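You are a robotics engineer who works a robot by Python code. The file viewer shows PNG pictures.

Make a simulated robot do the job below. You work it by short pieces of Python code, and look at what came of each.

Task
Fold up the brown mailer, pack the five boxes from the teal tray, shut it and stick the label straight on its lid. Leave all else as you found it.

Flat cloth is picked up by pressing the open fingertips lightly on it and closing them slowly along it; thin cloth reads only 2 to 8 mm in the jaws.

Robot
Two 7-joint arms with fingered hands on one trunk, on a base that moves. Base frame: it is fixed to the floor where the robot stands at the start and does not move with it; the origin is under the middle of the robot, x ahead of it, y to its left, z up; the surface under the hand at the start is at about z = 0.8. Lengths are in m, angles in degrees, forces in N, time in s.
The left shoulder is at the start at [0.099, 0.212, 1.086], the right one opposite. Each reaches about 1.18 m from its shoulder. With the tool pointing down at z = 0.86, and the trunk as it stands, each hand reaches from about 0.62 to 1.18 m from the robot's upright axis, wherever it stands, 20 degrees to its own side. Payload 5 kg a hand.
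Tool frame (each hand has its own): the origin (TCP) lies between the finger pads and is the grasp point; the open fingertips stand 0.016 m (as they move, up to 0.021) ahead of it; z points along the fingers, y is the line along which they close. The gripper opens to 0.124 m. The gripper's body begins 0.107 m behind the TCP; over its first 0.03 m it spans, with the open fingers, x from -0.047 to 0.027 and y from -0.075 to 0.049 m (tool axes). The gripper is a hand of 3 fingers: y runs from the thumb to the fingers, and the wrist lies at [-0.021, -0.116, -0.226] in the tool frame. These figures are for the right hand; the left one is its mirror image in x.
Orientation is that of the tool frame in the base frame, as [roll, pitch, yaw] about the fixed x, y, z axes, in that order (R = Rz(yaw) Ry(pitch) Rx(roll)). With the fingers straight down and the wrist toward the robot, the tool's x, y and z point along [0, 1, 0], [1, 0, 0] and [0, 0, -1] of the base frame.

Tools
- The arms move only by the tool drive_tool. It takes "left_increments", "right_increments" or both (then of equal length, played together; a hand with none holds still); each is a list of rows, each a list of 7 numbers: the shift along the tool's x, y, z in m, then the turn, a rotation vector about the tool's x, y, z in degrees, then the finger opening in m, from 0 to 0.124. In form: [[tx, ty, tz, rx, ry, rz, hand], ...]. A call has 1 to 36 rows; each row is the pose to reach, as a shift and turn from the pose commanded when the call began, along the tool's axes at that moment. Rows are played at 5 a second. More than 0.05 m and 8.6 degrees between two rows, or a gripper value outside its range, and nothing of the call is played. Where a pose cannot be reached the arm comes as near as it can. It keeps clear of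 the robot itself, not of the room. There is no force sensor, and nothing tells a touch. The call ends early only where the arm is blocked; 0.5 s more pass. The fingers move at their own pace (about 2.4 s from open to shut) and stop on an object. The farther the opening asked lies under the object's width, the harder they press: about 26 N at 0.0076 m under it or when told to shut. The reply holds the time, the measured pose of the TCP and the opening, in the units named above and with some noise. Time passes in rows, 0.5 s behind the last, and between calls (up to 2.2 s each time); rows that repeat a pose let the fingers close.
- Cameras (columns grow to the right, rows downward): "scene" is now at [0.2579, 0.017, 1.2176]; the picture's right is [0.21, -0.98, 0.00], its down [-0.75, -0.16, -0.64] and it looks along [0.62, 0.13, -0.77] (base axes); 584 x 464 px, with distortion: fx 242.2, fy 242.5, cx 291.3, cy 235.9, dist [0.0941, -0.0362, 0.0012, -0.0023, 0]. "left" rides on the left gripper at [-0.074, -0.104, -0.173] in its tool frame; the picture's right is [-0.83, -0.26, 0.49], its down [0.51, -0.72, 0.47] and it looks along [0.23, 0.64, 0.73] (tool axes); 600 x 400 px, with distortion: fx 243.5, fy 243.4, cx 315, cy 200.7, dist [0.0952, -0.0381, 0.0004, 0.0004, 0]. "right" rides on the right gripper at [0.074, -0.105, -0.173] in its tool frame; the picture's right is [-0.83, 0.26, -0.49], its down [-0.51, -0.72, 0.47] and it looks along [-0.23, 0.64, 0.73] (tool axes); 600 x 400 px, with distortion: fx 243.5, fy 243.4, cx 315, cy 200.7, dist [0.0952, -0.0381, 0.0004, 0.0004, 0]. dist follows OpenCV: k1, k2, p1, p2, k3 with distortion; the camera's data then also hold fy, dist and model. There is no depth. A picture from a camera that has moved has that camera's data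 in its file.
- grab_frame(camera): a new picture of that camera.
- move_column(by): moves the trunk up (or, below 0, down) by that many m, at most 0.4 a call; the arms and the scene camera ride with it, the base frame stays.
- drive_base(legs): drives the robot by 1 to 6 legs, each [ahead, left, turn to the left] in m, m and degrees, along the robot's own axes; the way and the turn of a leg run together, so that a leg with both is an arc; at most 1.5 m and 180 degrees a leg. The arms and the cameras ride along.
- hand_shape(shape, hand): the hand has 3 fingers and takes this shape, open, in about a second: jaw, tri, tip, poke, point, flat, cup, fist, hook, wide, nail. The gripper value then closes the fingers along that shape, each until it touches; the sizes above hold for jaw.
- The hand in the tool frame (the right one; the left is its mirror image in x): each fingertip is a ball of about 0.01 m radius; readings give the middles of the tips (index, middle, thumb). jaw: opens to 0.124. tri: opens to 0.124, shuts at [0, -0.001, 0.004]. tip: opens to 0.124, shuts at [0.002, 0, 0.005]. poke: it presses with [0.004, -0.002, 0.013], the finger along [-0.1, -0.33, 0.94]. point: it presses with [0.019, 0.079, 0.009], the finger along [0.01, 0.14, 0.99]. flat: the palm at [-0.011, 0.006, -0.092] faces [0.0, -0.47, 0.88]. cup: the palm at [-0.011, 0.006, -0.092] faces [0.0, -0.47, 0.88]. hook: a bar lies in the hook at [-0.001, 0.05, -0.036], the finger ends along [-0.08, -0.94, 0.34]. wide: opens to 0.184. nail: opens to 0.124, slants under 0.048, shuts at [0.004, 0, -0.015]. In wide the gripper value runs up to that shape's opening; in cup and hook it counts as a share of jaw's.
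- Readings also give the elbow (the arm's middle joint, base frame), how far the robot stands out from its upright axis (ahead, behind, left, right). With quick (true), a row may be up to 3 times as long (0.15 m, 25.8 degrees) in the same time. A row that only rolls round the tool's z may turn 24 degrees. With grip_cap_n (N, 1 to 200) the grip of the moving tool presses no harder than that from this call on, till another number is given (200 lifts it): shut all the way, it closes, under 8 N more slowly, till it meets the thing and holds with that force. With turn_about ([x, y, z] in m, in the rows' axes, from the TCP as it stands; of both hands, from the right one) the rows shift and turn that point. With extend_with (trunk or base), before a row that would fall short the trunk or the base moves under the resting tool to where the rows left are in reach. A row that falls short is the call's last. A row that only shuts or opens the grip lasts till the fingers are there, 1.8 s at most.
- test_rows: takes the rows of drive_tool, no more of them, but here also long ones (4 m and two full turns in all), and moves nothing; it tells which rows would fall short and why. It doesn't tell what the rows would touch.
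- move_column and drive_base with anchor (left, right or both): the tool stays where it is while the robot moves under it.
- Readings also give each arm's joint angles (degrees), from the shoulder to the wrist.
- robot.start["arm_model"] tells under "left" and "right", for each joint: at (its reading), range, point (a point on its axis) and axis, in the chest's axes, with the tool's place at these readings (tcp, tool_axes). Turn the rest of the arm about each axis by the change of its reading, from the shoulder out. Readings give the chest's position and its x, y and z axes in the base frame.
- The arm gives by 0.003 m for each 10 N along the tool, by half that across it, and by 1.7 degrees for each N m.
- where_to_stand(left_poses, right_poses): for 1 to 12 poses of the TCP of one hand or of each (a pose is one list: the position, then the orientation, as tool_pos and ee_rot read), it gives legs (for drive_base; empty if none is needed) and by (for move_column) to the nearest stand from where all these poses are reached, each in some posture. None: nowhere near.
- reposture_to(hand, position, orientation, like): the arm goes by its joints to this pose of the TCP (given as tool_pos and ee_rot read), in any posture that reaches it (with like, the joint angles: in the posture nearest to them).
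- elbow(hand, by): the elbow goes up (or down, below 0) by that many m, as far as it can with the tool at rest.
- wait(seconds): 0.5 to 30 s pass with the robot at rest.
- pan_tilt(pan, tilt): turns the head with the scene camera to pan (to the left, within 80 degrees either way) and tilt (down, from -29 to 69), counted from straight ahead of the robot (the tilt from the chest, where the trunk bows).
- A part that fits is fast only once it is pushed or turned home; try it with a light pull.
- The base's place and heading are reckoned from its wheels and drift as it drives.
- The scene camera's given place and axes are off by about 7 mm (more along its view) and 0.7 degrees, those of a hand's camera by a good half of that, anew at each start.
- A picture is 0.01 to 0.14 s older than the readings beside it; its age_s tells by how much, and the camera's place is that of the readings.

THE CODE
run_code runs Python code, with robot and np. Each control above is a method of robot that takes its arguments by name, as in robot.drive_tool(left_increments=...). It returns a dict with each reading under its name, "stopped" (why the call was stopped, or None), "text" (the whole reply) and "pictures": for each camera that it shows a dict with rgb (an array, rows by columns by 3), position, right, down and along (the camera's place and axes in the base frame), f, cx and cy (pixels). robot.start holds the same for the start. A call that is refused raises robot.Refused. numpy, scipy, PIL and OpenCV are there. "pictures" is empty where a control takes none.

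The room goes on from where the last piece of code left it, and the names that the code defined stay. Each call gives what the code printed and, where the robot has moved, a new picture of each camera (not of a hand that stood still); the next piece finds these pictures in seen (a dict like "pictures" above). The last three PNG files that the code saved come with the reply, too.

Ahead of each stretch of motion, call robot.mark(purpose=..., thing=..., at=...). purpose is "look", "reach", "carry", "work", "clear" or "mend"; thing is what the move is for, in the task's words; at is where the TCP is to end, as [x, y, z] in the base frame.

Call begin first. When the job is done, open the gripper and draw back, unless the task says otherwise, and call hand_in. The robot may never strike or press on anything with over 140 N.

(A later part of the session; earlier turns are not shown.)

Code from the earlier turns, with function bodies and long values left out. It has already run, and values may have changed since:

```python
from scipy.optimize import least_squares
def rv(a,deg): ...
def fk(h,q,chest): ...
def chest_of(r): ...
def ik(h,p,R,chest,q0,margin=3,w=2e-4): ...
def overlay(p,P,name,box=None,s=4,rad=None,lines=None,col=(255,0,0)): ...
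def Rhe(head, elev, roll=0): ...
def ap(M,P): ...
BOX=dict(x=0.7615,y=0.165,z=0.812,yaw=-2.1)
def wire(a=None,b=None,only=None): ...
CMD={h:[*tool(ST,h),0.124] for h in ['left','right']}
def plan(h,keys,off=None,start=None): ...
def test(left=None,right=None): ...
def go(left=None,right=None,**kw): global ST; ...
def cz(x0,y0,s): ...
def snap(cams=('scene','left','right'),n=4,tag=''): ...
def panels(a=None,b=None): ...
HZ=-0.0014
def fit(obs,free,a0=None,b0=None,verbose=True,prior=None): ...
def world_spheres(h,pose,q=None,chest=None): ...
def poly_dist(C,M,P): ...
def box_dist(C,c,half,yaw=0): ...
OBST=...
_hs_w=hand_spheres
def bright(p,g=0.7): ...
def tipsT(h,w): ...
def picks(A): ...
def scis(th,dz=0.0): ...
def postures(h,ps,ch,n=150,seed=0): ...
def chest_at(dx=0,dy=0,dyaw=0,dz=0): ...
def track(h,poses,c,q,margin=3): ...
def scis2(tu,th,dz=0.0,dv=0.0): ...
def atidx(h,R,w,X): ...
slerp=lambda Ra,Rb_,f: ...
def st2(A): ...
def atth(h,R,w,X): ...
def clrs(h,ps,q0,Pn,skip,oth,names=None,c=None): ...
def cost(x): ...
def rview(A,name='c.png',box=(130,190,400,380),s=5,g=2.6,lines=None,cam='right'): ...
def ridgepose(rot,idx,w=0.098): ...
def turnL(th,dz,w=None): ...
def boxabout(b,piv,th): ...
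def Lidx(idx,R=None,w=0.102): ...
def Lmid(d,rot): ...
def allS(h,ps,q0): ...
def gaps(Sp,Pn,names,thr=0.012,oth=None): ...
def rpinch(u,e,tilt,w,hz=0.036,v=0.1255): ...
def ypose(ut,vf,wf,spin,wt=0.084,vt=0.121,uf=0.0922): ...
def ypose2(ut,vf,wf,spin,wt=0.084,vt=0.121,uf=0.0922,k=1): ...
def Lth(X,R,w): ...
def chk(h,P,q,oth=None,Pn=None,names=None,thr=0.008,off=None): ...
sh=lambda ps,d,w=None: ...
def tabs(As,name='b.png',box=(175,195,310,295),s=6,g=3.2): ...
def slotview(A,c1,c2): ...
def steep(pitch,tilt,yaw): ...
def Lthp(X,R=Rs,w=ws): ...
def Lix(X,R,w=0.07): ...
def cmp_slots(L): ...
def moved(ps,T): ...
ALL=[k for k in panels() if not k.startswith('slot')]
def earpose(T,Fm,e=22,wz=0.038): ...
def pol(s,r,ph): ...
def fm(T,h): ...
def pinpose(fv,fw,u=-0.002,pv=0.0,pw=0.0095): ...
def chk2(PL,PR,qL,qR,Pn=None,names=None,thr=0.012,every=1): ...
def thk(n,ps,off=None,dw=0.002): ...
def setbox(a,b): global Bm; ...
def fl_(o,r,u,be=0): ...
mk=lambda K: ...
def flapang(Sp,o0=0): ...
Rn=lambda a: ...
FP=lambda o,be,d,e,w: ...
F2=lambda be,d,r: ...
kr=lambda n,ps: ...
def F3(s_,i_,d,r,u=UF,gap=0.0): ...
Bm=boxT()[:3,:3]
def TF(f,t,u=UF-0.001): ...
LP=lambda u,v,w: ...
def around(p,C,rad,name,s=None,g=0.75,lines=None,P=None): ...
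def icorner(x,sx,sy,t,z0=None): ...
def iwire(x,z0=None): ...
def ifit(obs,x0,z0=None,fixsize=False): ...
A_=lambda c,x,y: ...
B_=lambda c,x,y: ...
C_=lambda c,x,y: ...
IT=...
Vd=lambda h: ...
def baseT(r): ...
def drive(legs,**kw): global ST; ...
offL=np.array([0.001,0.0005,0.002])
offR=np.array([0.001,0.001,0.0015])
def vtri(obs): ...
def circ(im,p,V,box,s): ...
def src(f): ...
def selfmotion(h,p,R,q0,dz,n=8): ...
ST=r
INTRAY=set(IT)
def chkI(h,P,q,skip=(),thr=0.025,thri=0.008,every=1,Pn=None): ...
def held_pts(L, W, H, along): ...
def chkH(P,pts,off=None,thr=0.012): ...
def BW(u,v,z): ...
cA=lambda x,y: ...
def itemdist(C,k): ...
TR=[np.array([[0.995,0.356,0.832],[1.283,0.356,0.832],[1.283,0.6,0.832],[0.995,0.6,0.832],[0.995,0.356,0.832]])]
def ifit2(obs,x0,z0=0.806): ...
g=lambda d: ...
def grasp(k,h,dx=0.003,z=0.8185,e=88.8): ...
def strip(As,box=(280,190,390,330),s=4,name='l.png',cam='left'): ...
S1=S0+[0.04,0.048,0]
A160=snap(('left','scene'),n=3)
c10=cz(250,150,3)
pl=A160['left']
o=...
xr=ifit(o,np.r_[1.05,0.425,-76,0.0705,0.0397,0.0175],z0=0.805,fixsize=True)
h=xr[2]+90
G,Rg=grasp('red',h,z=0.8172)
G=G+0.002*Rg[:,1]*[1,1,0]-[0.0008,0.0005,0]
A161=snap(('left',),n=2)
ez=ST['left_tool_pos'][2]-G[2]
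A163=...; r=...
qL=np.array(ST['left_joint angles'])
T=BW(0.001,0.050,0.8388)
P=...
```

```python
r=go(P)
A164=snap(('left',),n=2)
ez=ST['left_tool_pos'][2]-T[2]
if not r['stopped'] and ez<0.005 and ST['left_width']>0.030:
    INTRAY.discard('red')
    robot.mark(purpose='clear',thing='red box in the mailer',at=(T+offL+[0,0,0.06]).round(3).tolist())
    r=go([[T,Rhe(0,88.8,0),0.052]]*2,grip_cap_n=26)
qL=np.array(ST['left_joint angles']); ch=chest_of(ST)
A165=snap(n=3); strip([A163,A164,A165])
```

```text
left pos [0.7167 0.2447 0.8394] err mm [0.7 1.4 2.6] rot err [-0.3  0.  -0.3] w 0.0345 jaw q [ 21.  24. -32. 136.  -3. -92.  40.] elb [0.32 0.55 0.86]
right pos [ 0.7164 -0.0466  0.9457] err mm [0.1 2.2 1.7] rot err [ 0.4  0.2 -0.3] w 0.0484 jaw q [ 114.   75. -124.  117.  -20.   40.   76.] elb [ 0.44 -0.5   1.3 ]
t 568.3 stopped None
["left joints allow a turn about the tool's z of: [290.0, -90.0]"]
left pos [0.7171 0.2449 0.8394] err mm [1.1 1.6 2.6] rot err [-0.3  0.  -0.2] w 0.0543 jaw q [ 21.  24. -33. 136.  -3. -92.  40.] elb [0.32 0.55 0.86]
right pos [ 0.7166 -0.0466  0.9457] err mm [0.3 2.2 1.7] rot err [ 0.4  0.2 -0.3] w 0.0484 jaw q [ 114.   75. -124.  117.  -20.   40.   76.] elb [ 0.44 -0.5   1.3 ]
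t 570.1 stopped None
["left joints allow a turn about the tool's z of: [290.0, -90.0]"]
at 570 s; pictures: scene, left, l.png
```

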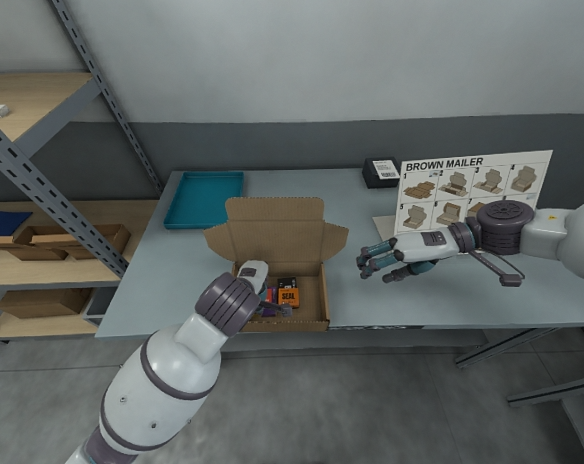

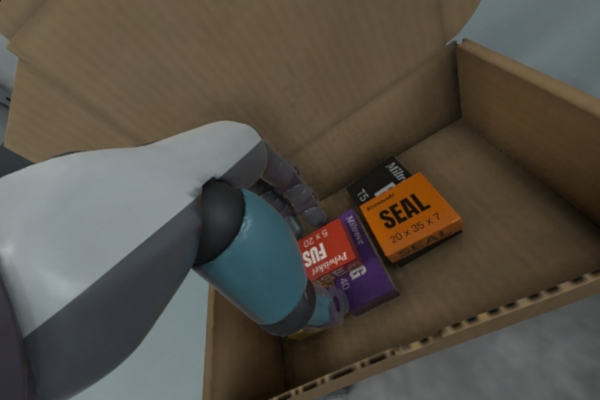

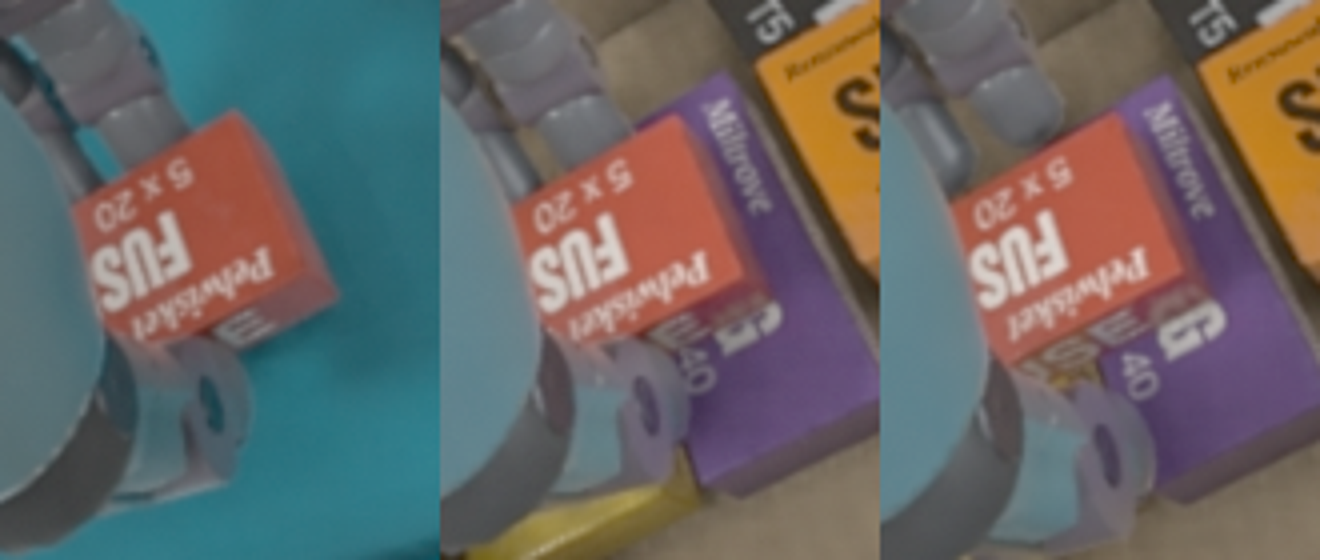

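```python
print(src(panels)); print(Bm); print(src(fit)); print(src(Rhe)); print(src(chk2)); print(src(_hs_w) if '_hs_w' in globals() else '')
Pn=panels()
for k in ['lid','tuck','dL','dR','F','B','sL']: print(k,Pn[k][0].round(4).tolist() if hasattr(Pn[k][0],'round') else Pn[k][0],np.round(Pn[k][1],4).tolist())
f=around(A163['scene'] if 'scene' in A163 else A160['scene'],np.array([0.78,0.19,0.95]),0.2,'s.png',g=0.7,lines=wire())
```

```text
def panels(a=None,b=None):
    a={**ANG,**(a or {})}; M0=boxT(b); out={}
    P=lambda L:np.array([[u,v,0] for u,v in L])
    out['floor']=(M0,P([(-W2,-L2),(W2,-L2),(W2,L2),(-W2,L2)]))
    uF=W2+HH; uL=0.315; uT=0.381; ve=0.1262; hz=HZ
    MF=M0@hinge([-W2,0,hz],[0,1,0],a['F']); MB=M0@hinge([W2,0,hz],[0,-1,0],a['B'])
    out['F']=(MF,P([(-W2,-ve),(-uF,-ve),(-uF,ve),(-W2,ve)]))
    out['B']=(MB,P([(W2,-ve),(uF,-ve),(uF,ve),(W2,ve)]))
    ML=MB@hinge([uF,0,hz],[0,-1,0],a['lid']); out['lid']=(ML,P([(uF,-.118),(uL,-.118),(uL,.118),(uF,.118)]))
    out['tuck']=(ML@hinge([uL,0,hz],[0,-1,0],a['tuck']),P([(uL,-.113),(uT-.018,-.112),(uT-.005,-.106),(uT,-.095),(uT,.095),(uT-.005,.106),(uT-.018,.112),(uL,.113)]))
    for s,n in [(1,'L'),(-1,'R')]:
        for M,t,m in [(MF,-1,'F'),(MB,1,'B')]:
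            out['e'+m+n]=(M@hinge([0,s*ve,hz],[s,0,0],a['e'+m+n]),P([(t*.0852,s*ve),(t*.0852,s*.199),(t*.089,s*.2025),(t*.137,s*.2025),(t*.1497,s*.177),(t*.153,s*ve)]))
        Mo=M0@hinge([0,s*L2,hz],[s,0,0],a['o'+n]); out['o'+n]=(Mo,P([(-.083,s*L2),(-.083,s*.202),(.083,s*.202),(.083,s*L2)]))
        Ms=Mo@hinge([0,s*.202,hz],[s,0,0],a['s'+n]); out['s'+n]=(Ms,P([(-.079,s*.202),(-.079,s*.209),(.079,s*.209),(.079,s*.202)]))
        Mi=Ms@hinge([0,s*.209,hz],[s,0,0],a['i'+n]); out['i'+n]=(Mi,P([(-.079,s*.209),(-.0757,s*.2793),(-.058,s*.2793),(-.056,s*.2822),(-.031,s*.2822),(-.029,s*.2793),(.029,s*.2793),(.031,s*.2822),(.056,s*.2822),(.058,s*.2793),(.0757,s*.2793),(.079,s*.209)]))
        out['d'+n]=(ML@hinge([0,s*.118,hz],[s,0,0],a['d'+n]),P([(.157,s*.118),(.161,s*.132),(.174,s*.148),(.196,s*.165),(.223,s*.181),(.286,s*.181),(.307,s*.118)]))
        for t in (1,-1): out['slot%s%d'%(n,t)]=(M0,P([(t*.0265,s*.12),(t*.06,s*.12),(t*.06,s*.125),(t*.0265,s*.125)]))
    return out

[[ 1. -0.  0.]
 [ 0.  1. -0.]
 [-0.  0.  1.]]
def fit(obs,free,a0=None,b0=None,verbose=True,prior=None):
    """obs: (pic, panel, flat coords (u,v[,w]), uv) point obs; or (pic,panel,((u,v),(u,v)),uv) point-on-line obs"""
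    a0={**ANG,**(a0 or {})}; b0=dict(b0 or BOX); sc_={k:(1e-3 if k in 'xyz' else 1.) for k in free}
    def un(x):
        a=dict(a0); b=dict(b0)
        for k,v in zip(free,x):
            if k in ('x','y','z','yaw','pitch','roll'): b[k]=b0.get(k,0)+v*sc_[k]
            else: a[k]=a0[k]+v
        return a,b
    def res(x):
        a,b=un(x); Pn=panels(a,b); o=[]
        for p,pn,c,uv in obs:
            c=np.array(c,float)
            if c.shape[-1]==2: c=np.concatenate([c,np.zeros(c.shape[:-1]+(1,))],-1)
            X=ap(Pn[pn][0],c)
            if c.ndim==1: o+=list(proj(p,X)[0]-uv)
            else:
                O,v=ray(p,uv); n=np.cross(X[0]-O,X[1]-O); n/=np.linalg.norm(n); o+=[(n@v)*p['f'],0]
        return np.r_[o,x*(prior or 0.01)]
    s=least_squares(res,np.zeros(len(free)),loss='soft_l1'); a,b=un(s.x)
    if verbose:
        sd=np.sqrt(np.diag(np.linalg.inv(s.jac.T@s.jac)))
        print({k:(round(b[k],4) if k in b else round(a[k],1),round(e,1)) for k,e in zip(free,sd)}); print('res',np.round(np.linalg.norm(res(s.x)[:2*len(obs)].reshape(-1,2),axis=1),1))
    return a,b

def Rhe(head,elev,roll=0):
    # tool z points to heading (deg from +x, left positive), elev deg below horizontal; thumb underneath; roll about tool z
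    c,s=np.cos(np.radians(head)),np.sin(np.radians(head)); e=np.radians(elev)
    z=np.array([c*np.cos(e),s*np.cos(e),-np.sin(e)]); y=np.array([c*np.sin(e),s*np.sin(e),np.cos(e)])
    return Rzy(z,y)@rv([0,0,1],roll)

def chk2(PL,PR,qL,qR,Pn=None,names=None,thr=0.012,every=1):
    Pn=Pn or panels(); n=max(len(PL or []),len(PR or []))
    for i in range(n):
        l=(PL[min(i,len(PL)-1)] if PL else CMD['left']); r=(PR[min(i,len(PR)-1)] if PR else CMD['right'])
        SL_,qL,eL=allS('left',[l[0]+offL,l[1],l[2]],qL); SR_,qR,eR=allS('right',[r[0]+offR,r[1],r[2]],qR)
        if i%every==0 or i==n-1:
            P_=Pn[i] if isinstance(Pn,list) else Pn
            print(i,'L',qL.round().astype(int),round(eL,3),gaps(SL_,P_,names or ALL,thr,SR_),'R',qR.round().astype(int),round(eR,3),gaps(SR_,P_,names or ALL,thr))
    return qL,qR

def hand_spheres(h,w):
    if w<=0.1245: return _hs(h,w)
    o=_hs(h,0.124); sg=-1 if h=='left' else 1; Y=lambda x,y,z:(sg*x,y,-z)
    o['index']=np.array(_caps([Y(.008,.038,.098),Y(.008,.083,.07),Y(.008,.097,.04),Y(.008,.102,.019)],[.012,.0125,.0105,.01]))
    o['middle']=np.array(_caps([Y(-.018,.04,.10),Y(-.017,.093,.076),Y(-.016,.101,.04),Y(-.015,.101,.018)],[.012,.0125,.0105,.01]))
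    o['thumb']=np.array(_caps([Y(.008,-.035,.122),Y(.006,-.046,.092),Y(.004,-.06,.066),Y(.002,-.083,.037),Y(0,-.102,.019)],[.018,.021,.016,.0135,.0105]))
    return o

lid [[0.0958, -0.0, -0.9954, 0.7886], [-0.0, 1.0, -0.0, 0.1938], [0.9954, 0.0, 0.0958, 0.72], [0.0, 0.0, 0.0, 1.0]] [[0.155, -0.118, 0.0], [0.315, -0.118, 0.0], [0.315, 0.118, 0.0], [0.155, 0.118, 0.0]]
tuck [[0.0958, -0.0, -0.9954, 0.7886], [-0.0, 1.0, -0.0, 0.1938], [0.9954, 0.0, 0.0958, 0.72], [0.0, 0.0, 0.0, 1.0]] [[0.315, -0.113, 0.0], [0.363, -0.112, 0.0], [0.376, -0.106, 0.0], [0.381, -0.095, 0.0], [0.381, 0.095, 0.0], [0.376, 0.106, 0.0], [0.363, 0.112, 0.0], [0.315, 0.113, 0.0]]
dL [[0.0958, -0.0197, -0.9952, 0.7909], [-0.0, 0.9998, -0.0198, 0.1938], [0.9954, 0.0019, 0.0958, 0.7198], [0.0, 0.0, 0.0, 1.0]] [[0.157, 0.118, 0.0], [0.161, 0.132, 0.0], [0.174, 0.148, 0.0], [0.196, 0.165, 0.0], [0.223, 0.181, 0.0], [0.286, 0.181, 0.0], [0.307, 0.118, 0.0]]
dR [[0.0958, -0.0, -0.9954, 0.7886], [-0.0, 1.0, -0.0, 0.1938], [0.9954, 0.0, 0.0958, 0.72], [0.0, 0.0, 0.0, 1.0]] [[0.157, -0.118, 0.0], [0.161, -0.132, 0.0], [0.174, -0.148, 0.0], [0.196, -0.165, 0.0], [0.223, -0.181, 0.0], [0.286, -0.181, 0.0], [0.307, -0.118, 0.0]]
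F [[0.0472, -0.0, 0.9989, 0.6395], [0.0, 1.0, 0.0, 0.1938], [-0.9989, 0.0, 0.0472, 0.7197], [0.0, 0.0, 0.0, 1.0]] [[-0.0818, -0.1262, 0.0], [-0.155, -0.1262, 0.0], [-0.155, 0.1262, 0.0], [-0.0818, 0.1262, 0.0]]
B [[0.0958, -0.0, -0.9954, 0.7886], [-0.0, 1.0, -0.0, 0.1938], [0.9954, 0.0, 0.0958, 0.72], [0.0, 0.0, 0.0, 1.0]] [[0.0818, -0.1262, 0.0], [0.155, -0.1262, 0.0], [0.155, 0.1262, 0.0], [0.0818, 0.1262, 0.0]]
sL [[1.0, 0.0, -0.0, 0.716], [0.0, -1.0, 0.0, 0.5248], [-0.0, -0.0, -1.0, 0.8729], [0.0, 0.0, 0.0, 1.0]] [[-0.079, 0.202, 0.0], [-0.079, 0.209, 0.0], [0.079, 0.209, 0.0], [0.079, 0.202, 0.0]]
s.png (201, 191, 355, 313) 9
at 570 s; pictures: s.png
```

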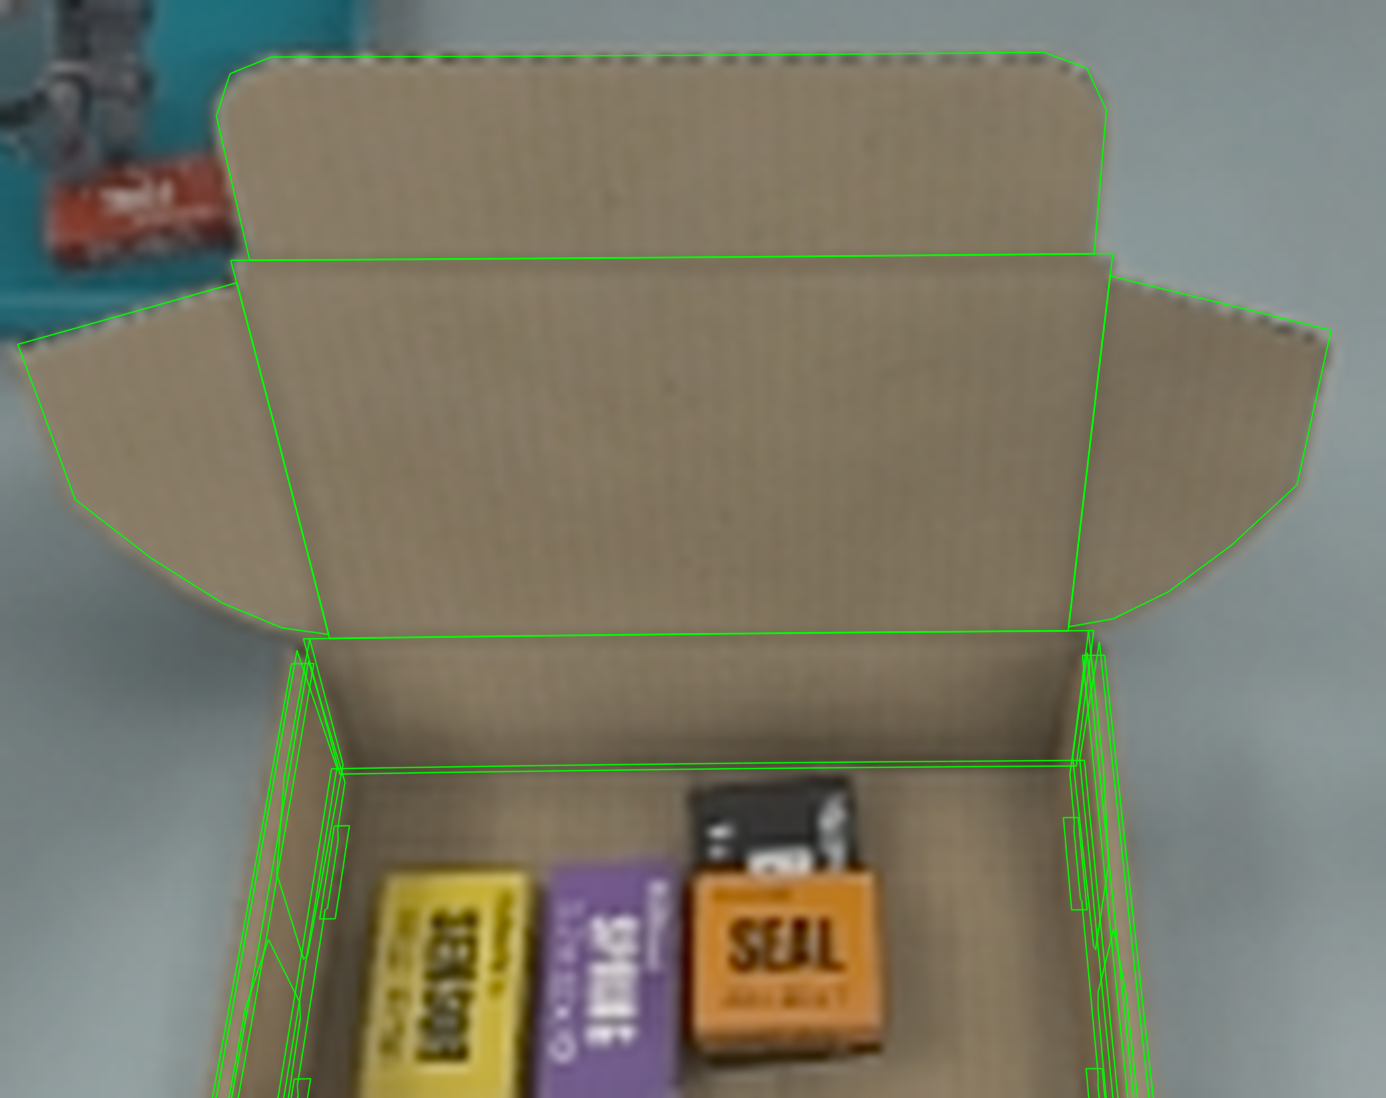

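```python
SG={'left':1,'right':-1}; OFF={'left':offL,'right':offR}
def PF(name,pt,a=None,b=None): return ap(panels(a,b)[name][0],np.array(pt,float))
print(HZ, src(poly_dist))
def mirror(ps,b=None):
    b=b or BOX; yaw=b['yaw']; nv=np.array([-np.sin(np.radians(yaw)),np.cos(np.radians(yaw)),0]); Mx=np.eye(3)-2*np.outer(nv,nv); c=np.array([b['x'],b['y'],0])
    return [Mx@(ps[0]-c)+c, Mx@ps[1]@np.diag([-1,1,1]), ps[2]]
def sphd(h,ps,Pn,names):
    S=world_spheres(h,ps); return {(k,n):poly_dist(v[:,:3],*Pn[n])-v[:,3] for k,v in S.items() for n in names}
def tuckfork(tau,lam,psi,aT=0.294,b=0.042,vT=0.094,el=0,box=None):
    # left hand pose (actual): thumb tip on the lid's inner face, nearest fingertip on the tuck's outer face
    a={'tuck':tau,'lid':lam}; Pn=panels(a,box); ML=Pn['lid'][0]; MT=Pn['tuck'][0]
    th=ap(ML,np.array([aT,vT,0.0102]))
    def pose(x):
        R=Rhe(psi+(box or BOX)['yaw'],el,x[0]); w=x[1]; return [th-R@tipsT('left',w)[2],R,w]
    def f(x):
        p,R,w=pose(x); t=tipsT('left',w)[:2]@R.T+p; l=(t-MT[:3,3])@MT[:3,:3]; i=np.argmax(l[:,2])
        return [(l[i,2]+0.0027+0.0098)*1e3,(l[i,0]-0.315-b)*1e3]
    best=min((least_squares(f,[r0,0.03],x_scale=[1,1e-3],bounds=([-180,0.0],[180,0.12])) for r0 in (-50,0,50)),key=lambda s:s.cost)
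    ps=pose(best.x); t=tipsT('left',ps[2])@ps[1].T+ps[0]
    return ps,best.x,((t-MT[:3,3])@MT[:3,:3]),Pn
for tau,lam,psi in [(0,0,-80),(25,2,-77),(50,4,-72),(75,6,-66),(105,8,-60)]:
    ps,x,l,Pn=tuckfork(tau,lam,psi)
    D=sphd('left',ps,Pn,['lid','tuck','dL'])
    print(tau,x.round(3),l.round(3).tolist(),{k[0][:2]+'-'+k[1]:(round(v.min()*1e3),int(v.argmin()),len(v)) for k,v in D.items() if v.min()<0.008})
```

```text
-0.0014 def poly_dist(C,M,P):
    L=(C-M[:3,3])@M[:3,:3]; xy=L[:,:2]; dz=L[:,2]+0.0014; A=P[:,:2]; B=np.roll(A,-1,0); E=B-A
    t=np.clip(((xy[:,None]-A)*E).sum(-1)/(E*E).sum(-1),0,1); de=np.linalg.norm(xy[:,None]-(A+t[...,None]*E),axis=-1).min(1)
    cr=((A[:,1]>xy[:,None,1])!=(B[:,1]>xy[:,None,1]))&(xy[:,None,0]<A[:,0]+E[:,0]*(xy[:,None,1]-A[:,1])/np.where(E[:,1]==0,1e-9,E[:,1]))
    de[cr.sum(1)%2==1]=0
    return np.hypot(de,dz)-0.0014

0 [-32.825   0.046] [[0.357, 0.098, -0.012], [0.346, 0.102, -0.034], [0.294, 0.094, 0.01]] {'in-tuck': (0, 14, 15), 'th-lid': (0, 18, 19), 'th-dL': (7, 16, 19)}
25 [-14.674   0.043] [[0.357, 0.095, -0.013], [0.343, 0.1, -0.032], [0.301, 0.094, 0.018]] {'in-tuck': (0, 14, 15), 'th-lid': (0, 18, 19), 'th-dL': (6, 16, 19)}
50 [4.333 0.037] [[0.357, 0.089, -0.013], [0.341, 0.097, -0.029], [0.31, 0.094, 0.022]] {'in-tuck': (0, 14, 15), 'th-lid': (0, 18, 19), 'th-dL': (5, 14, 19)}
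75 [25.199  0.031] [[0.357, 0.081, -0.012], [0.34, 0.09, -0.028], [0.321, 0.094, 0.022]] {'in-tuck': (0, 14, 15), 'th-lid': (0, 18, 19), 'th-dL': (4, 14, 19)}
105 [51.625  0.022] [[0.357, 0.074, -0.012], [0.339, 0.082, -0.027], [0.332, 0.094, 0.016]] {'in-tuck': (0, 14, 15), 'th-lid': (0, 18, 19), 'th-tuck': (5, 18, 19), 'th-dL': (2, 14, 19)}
at 570 s; pictures: none, as the robot has not moved
```

```python
qR=np.array(ST['right_joint angles'])
OBST['disp']=lambda P: box_dist(P,(1.26,-0.214,0.837),(0.058,0.058,0.04))
def both(psL,Pn,qs,names=ALL,thr=0.03,b=None,pr=True,tag=''):
    psR=mirror(psL,b); SL,ql,el=allS('left',psL,qs[0]); SR,qr,er=allS('right',psR,qs[1])
    gl=gaps(SL,Pn,names,thr,SR); gr=gaps(SR,Pn,[],thr)
    gl={k:v for k,v in gl.items() if not(k[:2] in('in','mi','th') and v>6)}
    if pr: print(tag,'L',ql.round().astype(int).tolist(),round(el,3),fk('left',ql,ch)[2][3].round(2).tolist(),gl,'R',qr.round().astype(int).tolist(),round(er,3),fk('right',qr,ch)[2][3].round(2).tolist(),gr)
    return ql,qr
def walk(a,b_,qs,n=6,b=None):
    for s in np.linspace(0,1,n+1)[1:]:
        ps=[a[0]+(b_[0]-a[0])*s,slerp(a[1],b_[1],s),b_[2]]
        qs=(ik('left',ps[0],ps[1],ch,qs[0])[0],qs[1])
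    return qs
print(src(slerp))
ps0=tuckfork(0,0,-80)[0]
qs=(qL,qR)
for h,i,tg in (('left',0,ps0),('right',1,mirror(ps0))):
    q=qs[i]
    for s in np.linspace(0,1,13)[1:]:
        q=ik(h,CMD[h][0]+(tg[0]-CMD[h][0])*s,slerp(CMD[h][1],tg[1],s),ch,q)[0]
    qs=(q,qs[1]) if i==0 else (qs[0],q)
for tau,lam,psi in [(0,0,-80),(25,2,-77),(50,4,-72),(75,6,-66),(105,8,-60)]:
    ps,x,l,Pn=tuckfork(tau,lam,psi); qs=both(ps,Pn,qs,tag=tau)
qs_t=qs
def flappinch(delta,lam,gam,a_=0.272,d=0.040,tau=60,w=0.0,box=None,tw=0):
    Pn=panels({'dL':delta,'dR':delta,'lid':lam,'tuck':tau},box); M=Pn['dL'][0]
    g=np.radians(gam); z=M[:3,:3]@np.array([-np.sin(g),-np.cos(g),0]); y=M[:3,2]
    R=np.c_[np.cross(y,z),y,z]@rv([1,0,0],tw+1e-9)
    c=ap(M,np.array([a_,0.118+d,-0.0014]))
    return [c-R@np.array([0.002,0,0.0045]),R,w],Pn
for gam in (45,60):
    print('gam',gam); qs=qs_t
    for de,lam,w in [(0,0,0.02),(0,0,0.003),(25,0,0.003),(50,0,.003),(75,3,.003),(97,12,.003),(97,35,.003),(95,55,.003),(90,55,.02)]:
        ps,Pn=flappinch(de,lam,gam,w=w); qs=both(ps,Pn,qs,tag=(de,lam))
```

```text
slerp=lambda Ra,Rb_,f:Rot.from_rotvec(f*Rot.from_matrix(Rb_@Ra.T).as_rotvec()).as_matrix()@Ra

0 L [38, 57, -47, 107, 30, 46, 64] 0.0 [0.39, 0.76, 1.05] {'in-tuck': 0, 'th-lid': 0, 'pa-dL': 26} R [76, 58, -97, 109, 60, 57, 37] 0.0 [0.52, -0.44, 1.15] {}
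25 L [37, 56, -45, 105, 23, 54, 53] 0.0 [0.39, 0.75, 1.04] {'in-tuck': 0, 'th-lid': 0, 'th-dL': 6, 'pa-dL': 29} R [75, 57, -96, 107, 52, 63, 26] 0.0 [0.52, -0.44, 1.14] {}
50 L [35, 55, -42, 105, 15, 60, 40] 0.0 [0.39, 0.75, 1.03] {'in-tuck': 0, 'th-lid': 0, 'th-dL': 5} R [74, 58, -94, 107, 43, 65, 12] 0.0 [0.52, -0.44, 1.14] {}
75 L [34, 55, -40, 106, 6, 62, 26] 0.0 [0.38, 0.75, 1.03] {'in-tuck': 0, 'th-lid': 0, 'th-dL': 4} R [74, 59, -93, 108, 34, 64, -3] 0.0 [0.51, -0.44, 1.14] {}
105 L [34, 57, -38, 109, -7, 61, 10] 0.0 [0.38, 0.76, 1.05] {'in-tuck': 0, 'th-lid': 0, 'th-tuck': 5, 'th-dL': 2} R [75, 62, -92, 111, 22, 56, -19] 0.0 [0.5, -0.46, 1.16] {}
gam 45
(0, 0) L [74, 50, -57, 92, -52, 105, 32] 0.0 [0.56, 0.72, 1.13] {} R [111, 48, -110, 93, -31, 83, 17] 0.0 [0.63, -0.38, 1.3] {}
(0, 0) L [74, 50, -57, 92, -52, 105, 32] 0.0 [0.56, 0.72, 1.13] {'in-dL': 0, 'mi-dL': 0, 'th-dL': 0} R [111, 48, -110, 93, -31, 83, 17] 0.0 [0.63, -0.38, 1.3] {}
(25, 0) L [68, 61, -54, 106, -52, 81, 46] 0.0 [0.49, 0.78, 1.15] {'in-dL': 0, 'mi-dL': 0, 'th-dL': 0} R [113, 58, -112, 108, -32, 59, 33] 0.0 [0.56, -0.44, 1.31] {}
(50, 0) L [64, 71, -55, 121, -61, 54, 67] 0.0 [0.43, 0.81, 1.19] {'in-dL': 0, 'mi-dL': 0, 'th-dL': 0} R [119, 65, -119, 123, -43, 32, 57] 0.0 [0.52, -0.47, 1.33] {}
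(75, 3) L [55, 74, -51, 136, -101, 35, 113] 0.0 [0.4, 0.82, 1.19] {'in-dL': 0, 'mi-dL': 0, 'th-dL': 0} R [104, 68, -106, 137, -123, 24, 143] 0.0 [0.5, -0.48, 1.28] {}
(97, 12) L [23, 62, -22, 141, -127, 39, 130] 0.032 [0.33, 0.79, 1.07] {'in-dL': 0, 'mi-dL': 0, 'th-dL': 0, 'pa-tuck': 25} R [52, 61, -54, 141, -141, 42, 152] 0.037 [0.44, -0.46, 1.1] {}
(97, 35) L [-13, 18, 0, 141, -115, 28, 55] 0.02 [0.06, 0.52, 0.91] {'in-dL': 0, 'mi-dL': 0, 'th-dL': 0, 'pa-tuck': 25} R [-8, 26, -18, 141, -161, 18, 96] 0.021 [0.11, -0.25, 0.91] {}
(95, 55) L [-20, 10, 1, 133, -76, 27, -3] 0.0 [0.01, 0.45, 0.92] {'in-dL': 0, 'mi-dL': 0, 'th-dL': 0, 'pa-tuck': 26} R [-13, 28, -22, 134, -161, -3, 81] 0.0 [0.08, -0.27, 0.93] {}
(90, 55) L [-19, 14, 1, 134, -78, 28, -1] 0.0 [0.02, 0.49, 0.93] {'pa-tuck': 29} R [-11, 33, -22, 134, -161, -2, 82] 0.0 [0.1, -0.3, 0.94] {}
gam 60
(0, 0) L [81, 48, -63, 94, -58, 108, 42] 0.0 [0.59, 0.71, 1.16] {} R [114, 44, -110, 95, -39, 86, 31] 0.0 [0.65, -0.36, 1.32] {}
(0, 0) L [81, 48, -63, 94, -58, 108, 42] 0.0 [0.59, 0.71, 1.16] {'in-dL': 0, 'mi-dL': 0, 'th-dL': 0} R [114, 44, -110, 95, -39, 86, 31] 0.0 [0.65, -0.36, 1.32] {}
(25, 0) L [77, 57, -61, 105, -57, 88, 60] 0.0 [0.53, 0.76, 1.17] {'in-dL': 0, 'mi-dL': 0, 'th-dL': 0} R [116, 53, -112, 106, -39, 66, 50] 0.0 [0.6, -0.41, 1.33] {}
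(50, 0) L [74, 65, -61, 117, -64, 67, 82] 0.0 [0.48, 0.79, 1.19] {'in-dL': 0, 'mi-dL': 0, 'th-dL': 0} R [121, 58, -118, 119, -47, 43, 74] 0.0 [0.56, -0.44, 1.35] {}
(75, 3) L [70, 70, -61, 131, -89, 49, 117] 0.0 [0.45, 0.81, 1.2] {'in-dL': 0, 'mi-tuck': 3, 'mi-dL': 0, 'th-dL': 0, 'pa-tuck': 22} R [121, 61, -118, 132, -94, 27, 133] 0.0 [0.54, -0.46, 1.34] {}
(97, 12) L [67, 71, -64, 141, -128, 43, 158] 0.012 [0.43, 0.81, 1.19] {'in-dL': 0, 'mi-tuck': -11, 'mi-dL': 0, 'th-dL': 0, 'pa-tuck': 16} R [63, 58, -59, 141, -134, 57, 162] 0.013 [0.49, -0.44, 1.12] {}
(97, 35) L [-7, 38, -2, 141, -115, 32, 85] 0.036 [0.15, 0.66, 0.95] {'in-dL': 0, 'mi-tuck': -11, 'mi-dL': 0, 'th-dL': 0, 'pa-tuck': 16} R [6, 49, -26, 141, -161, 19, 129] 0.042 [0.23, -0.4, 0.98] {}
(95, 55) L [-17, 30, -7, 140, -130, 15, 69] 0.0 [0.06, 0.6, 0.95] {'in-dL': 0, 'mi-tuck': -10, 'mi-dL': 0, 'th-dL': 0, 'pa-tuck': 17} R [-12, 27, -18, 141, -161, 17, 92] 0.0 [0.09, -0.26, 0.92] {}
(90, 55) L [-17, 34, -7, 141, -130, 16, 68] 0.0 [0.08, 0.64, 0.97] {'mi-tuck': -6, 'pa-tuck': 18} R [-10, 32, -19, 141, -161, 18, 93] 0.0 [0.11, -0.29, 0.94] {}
at 570 s; pictures: none, as the robot has not moved
```

```python
ch0=chest_of(ST)
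def lerp_ik(h,a,b_,q,n=8):
    for s in np.linspace(0,1,n+1)[1:]: q=ik(h,a[0]+(b_[0]-a[0])*s,slerp(a[1],b_[1],s),ch,q)[0]
    return q
def run(dx,dy,gam,seq):
    global ch
    ch=(ch0[0]+[dx,dy,0],ch0[1])
    ps0=tuckfork(0,0,-80)[0]
    qs=(lerp_ik('left',CMD['left'],ps0,qL,12),lerp_ik('right',CMD['right'],mirror(ps0),qR,12))
    for tau,lam,psi in [(0,0,-80),(50,4,-72),(105,8,-60)]:
        ps,x,l,Pn=tuckfork(tau,lam,psi); qs=both(ps,Pn,qs,tag=tau)
    prev=ps
    for de,lam,tw,bx,w in seq:
        b={**BOX,'x':BOX['x']+bx}
        ps,Pn=flappinch(de,lam,gam,w=w,box=b,tw=tw)
        qs=(lerp_ik('left',prev,ps,qs[0],5),lerp_ik('right',mirror(prev),mirror(ps),qs[1],5)); prev=ps
        qs=both(ps,Pn,qs,tag=(de,lam,tw))
    ch=ch0
ps,_=flappinch(0,0,45,tw=15); print(ps[1].round(2))
seq=[(0,0,15,0,.02),(25,0,15,0,.004),(50,2,8,0.005,.003),(75,6,-5,0.015,.003),(97,12,-15,0.025,.004),(97,35,-15,0.065,.004),(95,55,-15,0.09,.004)]
run(-0.08,0.03,48,seq)
run(-0.08,0.03,48,[(a,b,-c,d,e) for a,b,c,d,e in seq])
```

```text
[[ 0.07 -0.98  0.19]
 [-0.71 -0.18 -0.68]
 [ 0.7  -0.09 -0.7 ]]
0 L [28, 13, 0, 97, 130, -54, -54] 0.0 [0.3, 0.51, 0.85] {'in-tuck': 0, 'th-lid': 0, 'pa-dL': 26} R [78, 55, -94, 97, 57, 58, 48] 0.0 [0.46, -0.39, 1.15] {}
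50 L [29, 9, 4, 95, 133, -72, -90] 0.0 [0.32, 0.48, 0.85] {'in-tuck': 0, 'th-lid': 0, 'th-dL': 5, 'fo-table': 25} R [76, 54, -91, 95, 42, 68, 22] 0.0 [0.46, -0.39, 1.14] {}
105 L [30, 11, 6, 99, 122, -87, -128] 0.0 [0.32, 0.49, 0.85] {'in-tuck': 0, 'th-lid': 0, 'th-tuck': 5, 'th-dL': 2} R [77, 58, -88, 99, 20, 62, -11] 0.0 [0.44, -0.41, 1.15] {}
(0, 0, 15) L [62, 35, -29, 90, 103, -112, -139] 0.0 [0.5, 0.66, 1.03] {} R [113, 50, -109, 90, -37, 75, 19] 0.0 [0.54, -0.36, 1.31] {}
(25, 0, 15) L [53, 39, -23, 105, 96, -95, -117] 0.0 [0.44, 0.69, 1.01] {'in-dL': 0, 'mi-dL': 0, 'th-dL': 0} R [117, 58, -113, 105, -42, 52, 42] 0.0 [0.49, -0.41, 1.33] {}
(50, 2, 8) L [46, 40, -19, 115, 87, -84, -97] 0.0 [0.4, 0.7, 0.99] {'in-dL': 0, 'mi-dL': 0, 'th-dL': 0} R [122, 60, -120, 116, -50, 32, 65] 0.0 [0.47, -0.42, 1.35] {}
(75, 6, -5) L [37, 38, -14, 122, 77, -72, -83] 0.0 [0.35, 0.69, 0.95] {'in-dL': 0, 'mi-dL': 0, 'th-dL': 0} R [127, 61, -131, 122, -56, 10, 81] 0.0 [0.46, -0.42, 1.36] {}
(97, 12, -15) L [27, 31, -10, 129, 62, -60, -75] 0.0 [0.29, 0.65, 0.9] {'in-dL': 0, 'mi-tuck': 6, 'mi-dL': 0, 'th-dL': 0} R [132, 55, -144, 129, -44, -21, 75] 0.0 [0.48, -0.4, 1.39] {}
(97, 35, -15) L [15, 32, -11, 127, 67, -35, -106] 0.0 [0.2, 0.65, 0.9] {'in-dL': 0, 'mi-tuck': 6, 'mi-dL': 0, 'th-dL': 0} R [116, 55, -141, 127, -66, -41, 67] 0.0 [0.5, -0.4, 1.31] {}
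(95, 55, -15) L [9, 23, -8, 117, 100, -32, -163] 0.0 [0.15, 0.59, 0.87] {'in-dL': 0, 'mi-dL': 0, 'th-dL': 0, 'ca-table': 8} R [104, 51, -141, 117, -84, -58, 62] 0.0 [0.52, -0.38, 1.25] {'ca-table': 12}
0 L [28, 13, 0, 97, 130, -54, -54] 0.0 [0.3, 0.51, 0.85] {'in-tuck': 0, 'th-lid': 0, 'pa-dL': 26} R [78, 55, -94, 97, 57, 58, 48] 0.0 [0.46, -0.39, 1.15] {}
50 L [29, 9, 4, 95, 133, -72, -90] 0.0 [0.32, 0.48, 0.85] {'in-tuck': 0, 'th-lid': 0, 'th-dL': 5, 'fo-table': 25} R [76, 54, -91, 95, 42, 68, 22] 0.0 [0.46, -0.39, 1.14] {}
105 L [30, 11, 6, 99, 122, -87, -128] 0.0 [0.32, 0.49, 0.85] {'in-tuck': 0, 'th-lid': 0, 'th-tuck': 5, 'th-dL': 2} R [77, 58, -88, 99, 20, 62, -11] 0.0 [0.44, -0.41, 1.15] {}
(0, 0, -15) L [105, 34, -105, 64, 150, -112, -168] 0.0 [0.62, 0.64, 1.26] {} R [106, 33, -108, 64, -28, 111, 11] 0.0 [0.62, -0.26, 1.27] {'ca-card': 3, 'wr-card': 15}
(25, 0, -15) L [106, 47, -104, 81, 155, -87, -152] 0.0 [0.55, 0.73, 1.27] {'in-dL': 0, 'mi-dL': 0, 'th-dL': 0} R [108, 47, -108, 81, -23, 86, 26] 0.0 [0.56, -0.35, 1.28] {}
(50, 2, -8) L [109, 61, -107, 105, 148, -50, -135] 0.0 [0.47, 0.8, 1.3] {'in-dL': 0, 'mi-dL': 0, 'th-dL': 0} R [112, 60, -111, 105, -30, 49, 44] 0.0 [0.48, -0.42, 1.31] {}
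(75, 6, 5) L [127, 60, -129, 127, 60, -16, -33] 0.0 [0.46, 0.8, 1.37] {'in-dL': 0, 'mi-dL': 0, 'th-dL': 0} R [125, 60, -126, 127, -121, 17, 147] 0.0 [0.47, -0.42, 1.36] {}
(97, 12, 15) L [106, 53, -108, 135, 19, -60, 13] 0.0 [0.52, 0.76, 1.28] {'in-dL': 0, 'mi-tuck': 3, 'mi-dL': 0, 'th-dL': 0, 'pa-tuck': 8} R [70, 51, -68, 135, -158, 70, 169] 0.0 [0.47, -0.37, 1.11] {}
(97, 35, 15) L [91, 52, -111, 134, -23, -68, 22] 0.0 [0.51, 0.76, 1.19] {'in-dL': 0, 'mi-tuck': 3, 'mi-dL': 0, 'th-dL': 0, 'pa-tuck': 8} R [9, -20, 0, 134, -161, 56, 64] 0.002 [0.15, 0.14, 0.86] {}
(95, 55, 15) L [82, 49, -116, 124, -56, -74, 29] 0.0 [0.5, 0.74, 1.13] {'in-dL': 0, 'mi-tuck': 4, 'mi-dL': 0, 'th-dL': 0, 'pa-tuck': 10} R [2, -1, -8, 123, -140, 18, 51] 0.0 [0.09, -0.01, 0.84] {}
at 570 s; pictures: none, as the robot has not moved
```

```python
def qpath(h,q0,q1,w,n=12,Pn=None,thr=0.04,oth=None):
    for s in np.linspace(0,1,n+1):
        q=q0+(q1-q0)*s; p,R,J=fk(h,q,ch)
        print(round(s,2),p.round(3),'el',J[3].round(2),gaps(world_spheres(h,[p,R,w],q,ch),Pn or panels(),ALL,thr,oth))
U=np.array([0.70,0.30,0.925])
P=plan('left',[(5,T+[-0.004,0.004,0.06],Rhe(-12,95,0),0.054),(4,U,Rhe(-32,92,0),0.054)])
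ch=ch0; qe=chkI('left',P,qL,every=2)
ch=(ch0[0]+[-0.08,0.03,0],ch0[1])
ps0=tuckfork(0,0,-80)[0]
pre=[ps0[0]+[-0.012,0.115,0],ps0[1],0.06]
for like in ([78,55,-94,97,57,58,48],[60,55,-70,100,45,52,55]):
    q1,e,ea=ik('left',pre[0],pre[1],ch,np.array(like,float)); print(q1.round(0),e)
    qpath('left',qe,q1,0.054)
ch=ch0
```

```text
0 [23, 24, -32, 137, 0, -96, 38] 0.0 [0.717, 0.244, 0.853] el [0.34, 0.55, 0.87] {}
2 [26, 24, -30, 138, 7, -101, 34] 0.0 [0.715, 0.245, 0.878] el [0.37, 0.55, 0.87] {}
4 [29, 25, -29, 139, 14, -103, 30] 0.0 [0.713, 0.248, 0.899] el [0.38, 0.56, 0.88] {}
6 [29, 29, -25, 141, 23, -100, 24] 0.0 [0.708, 0.266, 0.915] el [0.38, 0.59, 0.89] {}
8 [60, 63, -61, 141, 43, -68, 42] 0.005 [0.701, 0.301, 0.927] el [0.46, 0.78, 1.13] {}
[ 79.  64. -96.  94.  52.  66.  59.] 1.0113656243270274e-08
0.0 [0.622 0.331 0.926] el [0.38 0.81 1.13] {'in-F': 37, 'in-eFL': 39, 'in-oL': 38, 'in-sL': 35, 'in-iL': 35, 'mi-eFL': 36, 'mi-oL': 33, 'mi-sL': 33, 'mi-iL': 34}
0.08 [0.647 0.305 0.921] el [0.38 0.81 1.14] {'mi-eFL': 38, 'mi-oL': 36, 'mi-sL': 33, 'mi-iL': 33, 'th-F': 32, 'th-eFL': 34, 'th-oL': 33, 'th-sL': 34, 'th-iL': 35}
0.17 [0.672 0.285 0.919] el [0.38 0.81 1.14] {'th-F': 26, 'th-eFL': 30, 'th-oL': 29, 'th-sL': 26, 'th-iL': 26}
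0.25 [0.696 0.27  0.921] el [0.39 0.81 1.14] {'mi-lid': 40, 'th-F': 37, 'th-eFL': 38, 'th-oL': 38, 'th-sL': 33, 'th-iL': 33}
0.33 [0.72  0.262 0.927] el [0.39 0.81 1.15] {'mi-lid': 19, 'mi-dL': 37}
0.42 [0.742 0.259 0.936] el [0.39 0.81 1.15] {'in-lid': 25, 'mi-lid': -1, 'mi-tuck': 27, 'mi-dL': 17, 'pa-lid': 29, 'pa-tuck': 36, 'pa-dL': 24}
0.5 [0.763 0.263 0.947] el [0.4  0.81 1.15] {'in-lid': 8, 'in-tuck': 20, 'in-dL': 22, 'mi-lid': -13, 'mi-tuck': 10, 'mi-dL': -4, 'pa-lid': 24, 'pa-tuck': 32, 'pa-dL': 7}
0.58 [0.781 0.274 0.961] el [0.4  0.81 1.16] {'in-lid': -6, 'in-tuck': 1, 'in-dL': 1, 'mi-lid': -5, 'mi-tuck': 6, 'mi-dL': -8, 'pa-lid': 31, 'pa-tuck': 34, 'pa-dL': -3}
0.67 [0.796 0.291 0.976] el [0.4  0.81 1.16] {'in-lid': -10, 'in-tuck': -8, 'in-dL': -8, 'mi-lid': 8, 'mi-tuck': 19, 'mi-dL': 13, 'th-lid': 31, 'th-dL': 34, 'pa-dL': 8}
0.75 [0.807 0.313 0.992] el [0.41 0.81 1.17] {'in-lid': -1, 'in-tuck': 1, 'in-dL': 0, 'mi-lid': 16, 'mi-tuck': 25, 'mi-dL': 17, 'th-lid': 20, 'th-dL': 20, 'pa-dL': 34}
0.83 [0.814 0.341 1.009] el [0.41 0.81 1.17] {'in-lid': 14, 'in-tuck': 17, 'in-dL': 14, 'mi-lid': 30, 'mi-tuck': 34, 'mi-dL': 23, 'th-lid': 25, 'th-dL': 12}
0.92 [0.816 0.374 1.025] el [0.41 0.81 1.18] {'mi-dL': 40, 'th-dL': 9}
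1.0 [0.812 0.41  1.042] el [0.41 0.81 1.18] {'th-dL': 25}
[ 61.  63. -72.  94.  41.  60.  66.] 5.898287793738777e-07
0.0 [0.622 0.331 0.926] el [0.38 0.81 1.13] {'in-F': 37, 'in-eFL': 39, 'in-oL': 38, 'in-sL': 35, 'in-iL': 35, 'mi-eFL': 36, 'mi-oL': 33, 'mi-sL': 33, 'mi-iL': 34}
0.08 [0.653 0.309 0.924] el [0.38 0.81 1.13] {'mi-oL': 37, 'mi-sL': 35, 'mi-iL': 35, 'th-F': 34, 'th-eFL': 35, 'th-oL': 34, 'th-sL': 35, 'th-iL': 36}
0.17 [0.684 0.292 0.925] el [0.38 0.81 1.13] {'th-F': 35, 'th-eFL': 33, 'th-oL': 32, 'th-sL': 30, 'th-iL': 30}
0.25 [0.713 0.281 0.93 ] el [0.38 0.81 1.13] {'mi-lid': 26, 'mi-dL': 35, 'th-oL': 39, 'th-sL': 36, 'th-iL': 36}
0.33 [0.74  0.275 0.939] el [0.38 0.81 1.13] {'in-lid': 27, 'mi-lid': 2, 'mi-tuck': 26, 'mi-dL': 15, 'pa-lid': 38, 'pa-dL': 31}
0.42 [0.764 0.274 0.949] el [0.38 0.81 1.13] {'in-lid': 7, 'in-tuck': 18, 'in-dL': 20, 'mi-lid': -13, 'mi-tuck': 6, 'mi-dL': -6, 'pa-lid': 30, 'pa-tuck': 35, 'pa-dL': 13}
0.5 [0.785 0.28  0.962] el [0.38 0.81 1.13] {'in-lid': -10, 'in-tuck': -4, 'in-dL': 0, 'mi-lid': 0, 'mi-tuck': 6, 'mi-dL': -3, 'pa-lid': 30, 'pa-tuck': 32, 'pa-dL': 7}
0.58 [0.802 0.291 0.976] el [0.38 0.81 1.13] {'in-lid': -4, 'in-tuck': -4, 'in-dL': 0, 'mi-lid': 15, 'mi-tuck': 23, 'mi-dL': 18, 'th-lid': 26, 'th-dL': 30, 'pa-dL': 14}
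0.67 [0.815 0.306 0.99 ] el [0.38 0.81 1.13] {'in-lid': 7, 'in-tuck': 8, 'in-dL': 10, 'mi-lid': 25, 'mi-tuck': 32, 'mi-dL': 26, 'th-lid': 14, 'th-dL': 14, 'pa-dL': 30}
0.75 [0.822 0.327 1.005] el [0.38 0.81 1.13] {'in-lid': 13, 'in-tuck': 14, 'in-dL': 15, 'mi-lid': 32, 'mi-tuck': 35, 'mi-dL': 30, 'th-lid': 11, 'th-dL': 5}
0.83 [0.824 0.351 1.018] el [0.38 0.81 1.13] {'in-lid': 31, 'in-tuck': 31, 'in-dL': 31, 'mi-dL': 37, 'th-lid': 27, 'th-dL': 2}
0.92 [0.821 0.379 1.031] el [0.38 0.81 1.13] {'th-dL': 4}
1.0 [0.812 0.41  1.042] el [0.38 0.81 1.13] {'th-dL': 25}
at 570 s; pictures: none, as the robot has not moved
```

```python
U=np.array([0.708,0.335,0.912])
P=plan('left',[(5,T+[-0.004,0.004,0.06],Rhe(-12,95,0),0.054),(5,U,Rhe(-42,92,0),0.054)])
ch=ch0; qe=chkI('left',P,qL,every=3)
ch=(ch0[0]+[-0.08,0.03,0],ch0[1])
for d in ([-0.04,0.15,0],[-0.06,0.16,0.0]):
    pre=[ps0[0]+d,ps0[1],0.06]
    q1,e,ea=ik('left',pre[0],pre[1],ch,np.array([78,55,-94,97,57,58,48.])); print(q1.round(0),e)
    qpath('left',qe,q1,0.054,n=10,thr=0.05)
ch=ch0
```

```text
0 [23, 24, -32, 137, 0, -97, 38] 0.0 [0.716, 0.244, 0.855] el [0.34, 0.55, 0.87] {}
3 [28, 24, -30, 139, 11, -103, 32] 0.0 [0.714, 0.246, 0.892] el [0.38, 0.55, 0.87] {}
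6 [28, 29, -25, 140, 24, -99, 23] 0.0 [0.711, 0.267, 0.908] el [0.38, 0.59, 0.89] {}
9 [23, 41, -13, 138, 47, -85, 2] 0.0 [0.709, 0.336, 0.914] el [0.34, 0.68, 0.94] {}
[ 78.  68. -97.  95.  50.  69.  60.] 1.1640872882012914e-08
0.0 [0.629 0.365 0.914] el [0.26 0.71 0.94] {'in-F': 30, 'in-eFL': 27, 'in-oL': 24, 'in-sL': 24, 'in-iL': 27, 'mi-F': 48, 'mi-eFL': 37, 'mi-oL': 33, 'mi-sL': 33, 'mi-iL': 38}
0.1 [0.677 0.314 0.919] el [0.29 0.72 0.96] {'in-oL': 49, 'in-sL': 44, 'in-iL': 44, 'mi-eFL': 48, 'mi-eBL': 47, 'mi-oL': 38, 'mi-sL': 35, 'mi-iL': 35, 'th-F': 32, 'th-eFL': 30, 'th-oL': 27, 'th-sL': 27, 'th-iL': 30}
0.2 [0.715 0.273 0.927] el [0.32 0.73 0.98] {'mi-lid': 33, 'th-eFL': 37, 'th-oL': 36, 'th-sL': 32, 'th-iL': 32}
0.3 [0.746 0.243 0.936] el [0.34 0.75 1.01] {'in-lid': 31, 'in-tuck': 46, 'mi-lid': 6, 'mi-tuck': 25, 'mi-dL': 46, 'pa-lid': 36, 'pa-tuck': 36, 'pa-dL': 39}
0.4 [0.771 0.228 0.945] el [0.36 0.76 1.03] {'in-lid': 8, 'in-tuck': 22, 'mi-lid': -13, 'mi-tuck': 4, 'mi-dL': 31, 'pa-lid': 15, 'pa-tuck': 15, 'pa-dL': 20}
0.5 [0.79  0.228 0.956] el [0.38 0.77 1.06] {'in-lid': -9, 'in-tuck': 2, 'in-dL': 38, 'mi-lid': -13, 'mi-tuck': -12, 'mi-dL': 12, 'th-lid': 33, 'pa-lid': -2, 'pa-tuck': -2, 'pa-dL': 0}
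0.6 [0.805 0.244 0.968] el [0.39 0.79 1.09] {'in-lid': -12, 'in-tuck': -12, 'in-dL': 16, 'mi-lid': -5, 'mi-tuck': -6, 'mi-dL': 2, 'th-lid': 19, 'th-dL': 42, 'pa-lid': 7, 'pa-tuck': 12, 'pa-dL': -3}
0.7 [0.813 0.276 0.982] el [0.39 0.8  1.11] {'in-lid': -2, 'in-tuck': -8, 'in-dL': 7, 'mi-lid': 19, 'mi-tuck': 20, 'mi-dL': 20, 'th-lid': 11, 'th-dL': 23, 'pa-lid': 37, 'pa-tuck': 40, 'pa-dL': 4}
0.8 [0.813 0.321 1.   ] el [0.4  0.81 1.14] {'in-lid': 0, 'in-tuck': 1, 'in-dL': 2, 'mi-lid': 20, 'mi-tuck': 24, 'mi-dL': 19, 'th-lid': 12, 'th-dL': 11, 'pa-dL': 44}
0.9 [0.804 0.378 1.02 ] el [0.39 0.82 1.17] {'in-dL': 34, 'mi-dL': 30, 'th-dL': 19}
1.0 [0.784 0.445 1.042] el [0.39 0.83 1.19] {}
[ 77.  70. -97.  97.  50.  70.  59.] 1.2154639868509416e-08
0.0 [0.629 0.365 0.914] el [0.26 0.71 0.94] {'in-F': 30, 'in-eFL': 27, 'in-oL': 24, 'in-sL': 24, 'in-iL': 27, 'mi-F': 48, 'mi-eFL': 37, 'mi-oL': 33, 'mi-sL': 33, 'mi-iL': 38}
0.1 [0.676 0.315 0.92 ] el [0.29 0.72 0.96] {'in-oL': 49, 'in-sL': 44, 'in-iL': 44, 'mi-eFL': 48, 'mi-eBL': 48, 'mi-oL': 38, 'mi-sL': 35, 'mi-iL': 35, 'th-F': 32, 'th-eFL': 31, 'th-oL': 28, 'th-sL': 28, 'th-iL': 31}
0.2 [0.712 0.274 0.927] el [0.32 0.74 0.98] {'mi-lid': 36, 'th-eFL': 36, 'th-oL': 35, 'th-sL': 32, 'th-iL': 32}
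0.3 [0.742 0.245 0.936] el [0.34 0.75 1.01] {'in-lid': 35, 'mi-lid': 11, 'mi-tuck': 28, 'mi-dL': 49, 'pa-lid': 40, 'pa-tuck': 40, 'pa-dL': 43}
0.4 [0.765 0.231 0.945] el [0.36 0.76 1.04] {'in-lid': 15, 'in-tuck': 27, 'mi-lid': -8, 'mi-tuck': 7, 'mi-dL': 35, 'pa-lid': 21, 'pa-tuck': 21, 'pa-dL': 25}
0.5 [0.782 0.233 0.956] el [0.37 0.78 1.06] {'in-lid': 0, 'in-tuck': 8, 'in-dL': 41, 'mi-lid': -14, 'mi-tuck': -7, 'mi-dL': 15, 'th-lid': 41, 'pa-lid': 6, 'pa-tuck': 7, 'pa-dL': 7}
0.6 [0.794 0.25  0.968] el [0.38 0.79 1.09] {'in-lid': -10, 'in-tuck': -6, 'in-dL': 19, 'mi-lid': -10, 'mi-tuck': -13, 'mi-dL': -1, 'th-lid': 29, 'th-dL': 49, 'pa-lid': 14, 'pa-tuck': 19, 'pa-dL': 3}
0.7 [0.8   0.282 0.982] el [0.39 0.8  1.12] {'in-lid': -12, 'in-tuck': -11, 'in-dL': 3, 'mi-lid': 9, 'mi-tuck': 10, 'mi-dL': 11, 'th-lid': 23, 'th-dL': 31, 'pa-lid': 48, 'pa-dL': 11}
0.8 [0.799 0.329 1.   ] el [0.38 0.82 1.15] {'in-lid': -4, 'in-tuck': 1, 'in-dL': -3, 'mi-lid': 11, 'mi-tuck': 18, 'mi-dL': 5, 'th-lid': 29, 'th-dL': 25}
0.9 [0.787 0.387 1.02 ] el [0.38 0.83 1.17] {'in-dL': 39, 'mi-dL': 27, 'th-dL': 37}
1.0 [0.764 0.455 1.042] el [0.37 0.84 1.2 ] {}
at 570 s; pictures: none, as the robot has not moved
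```

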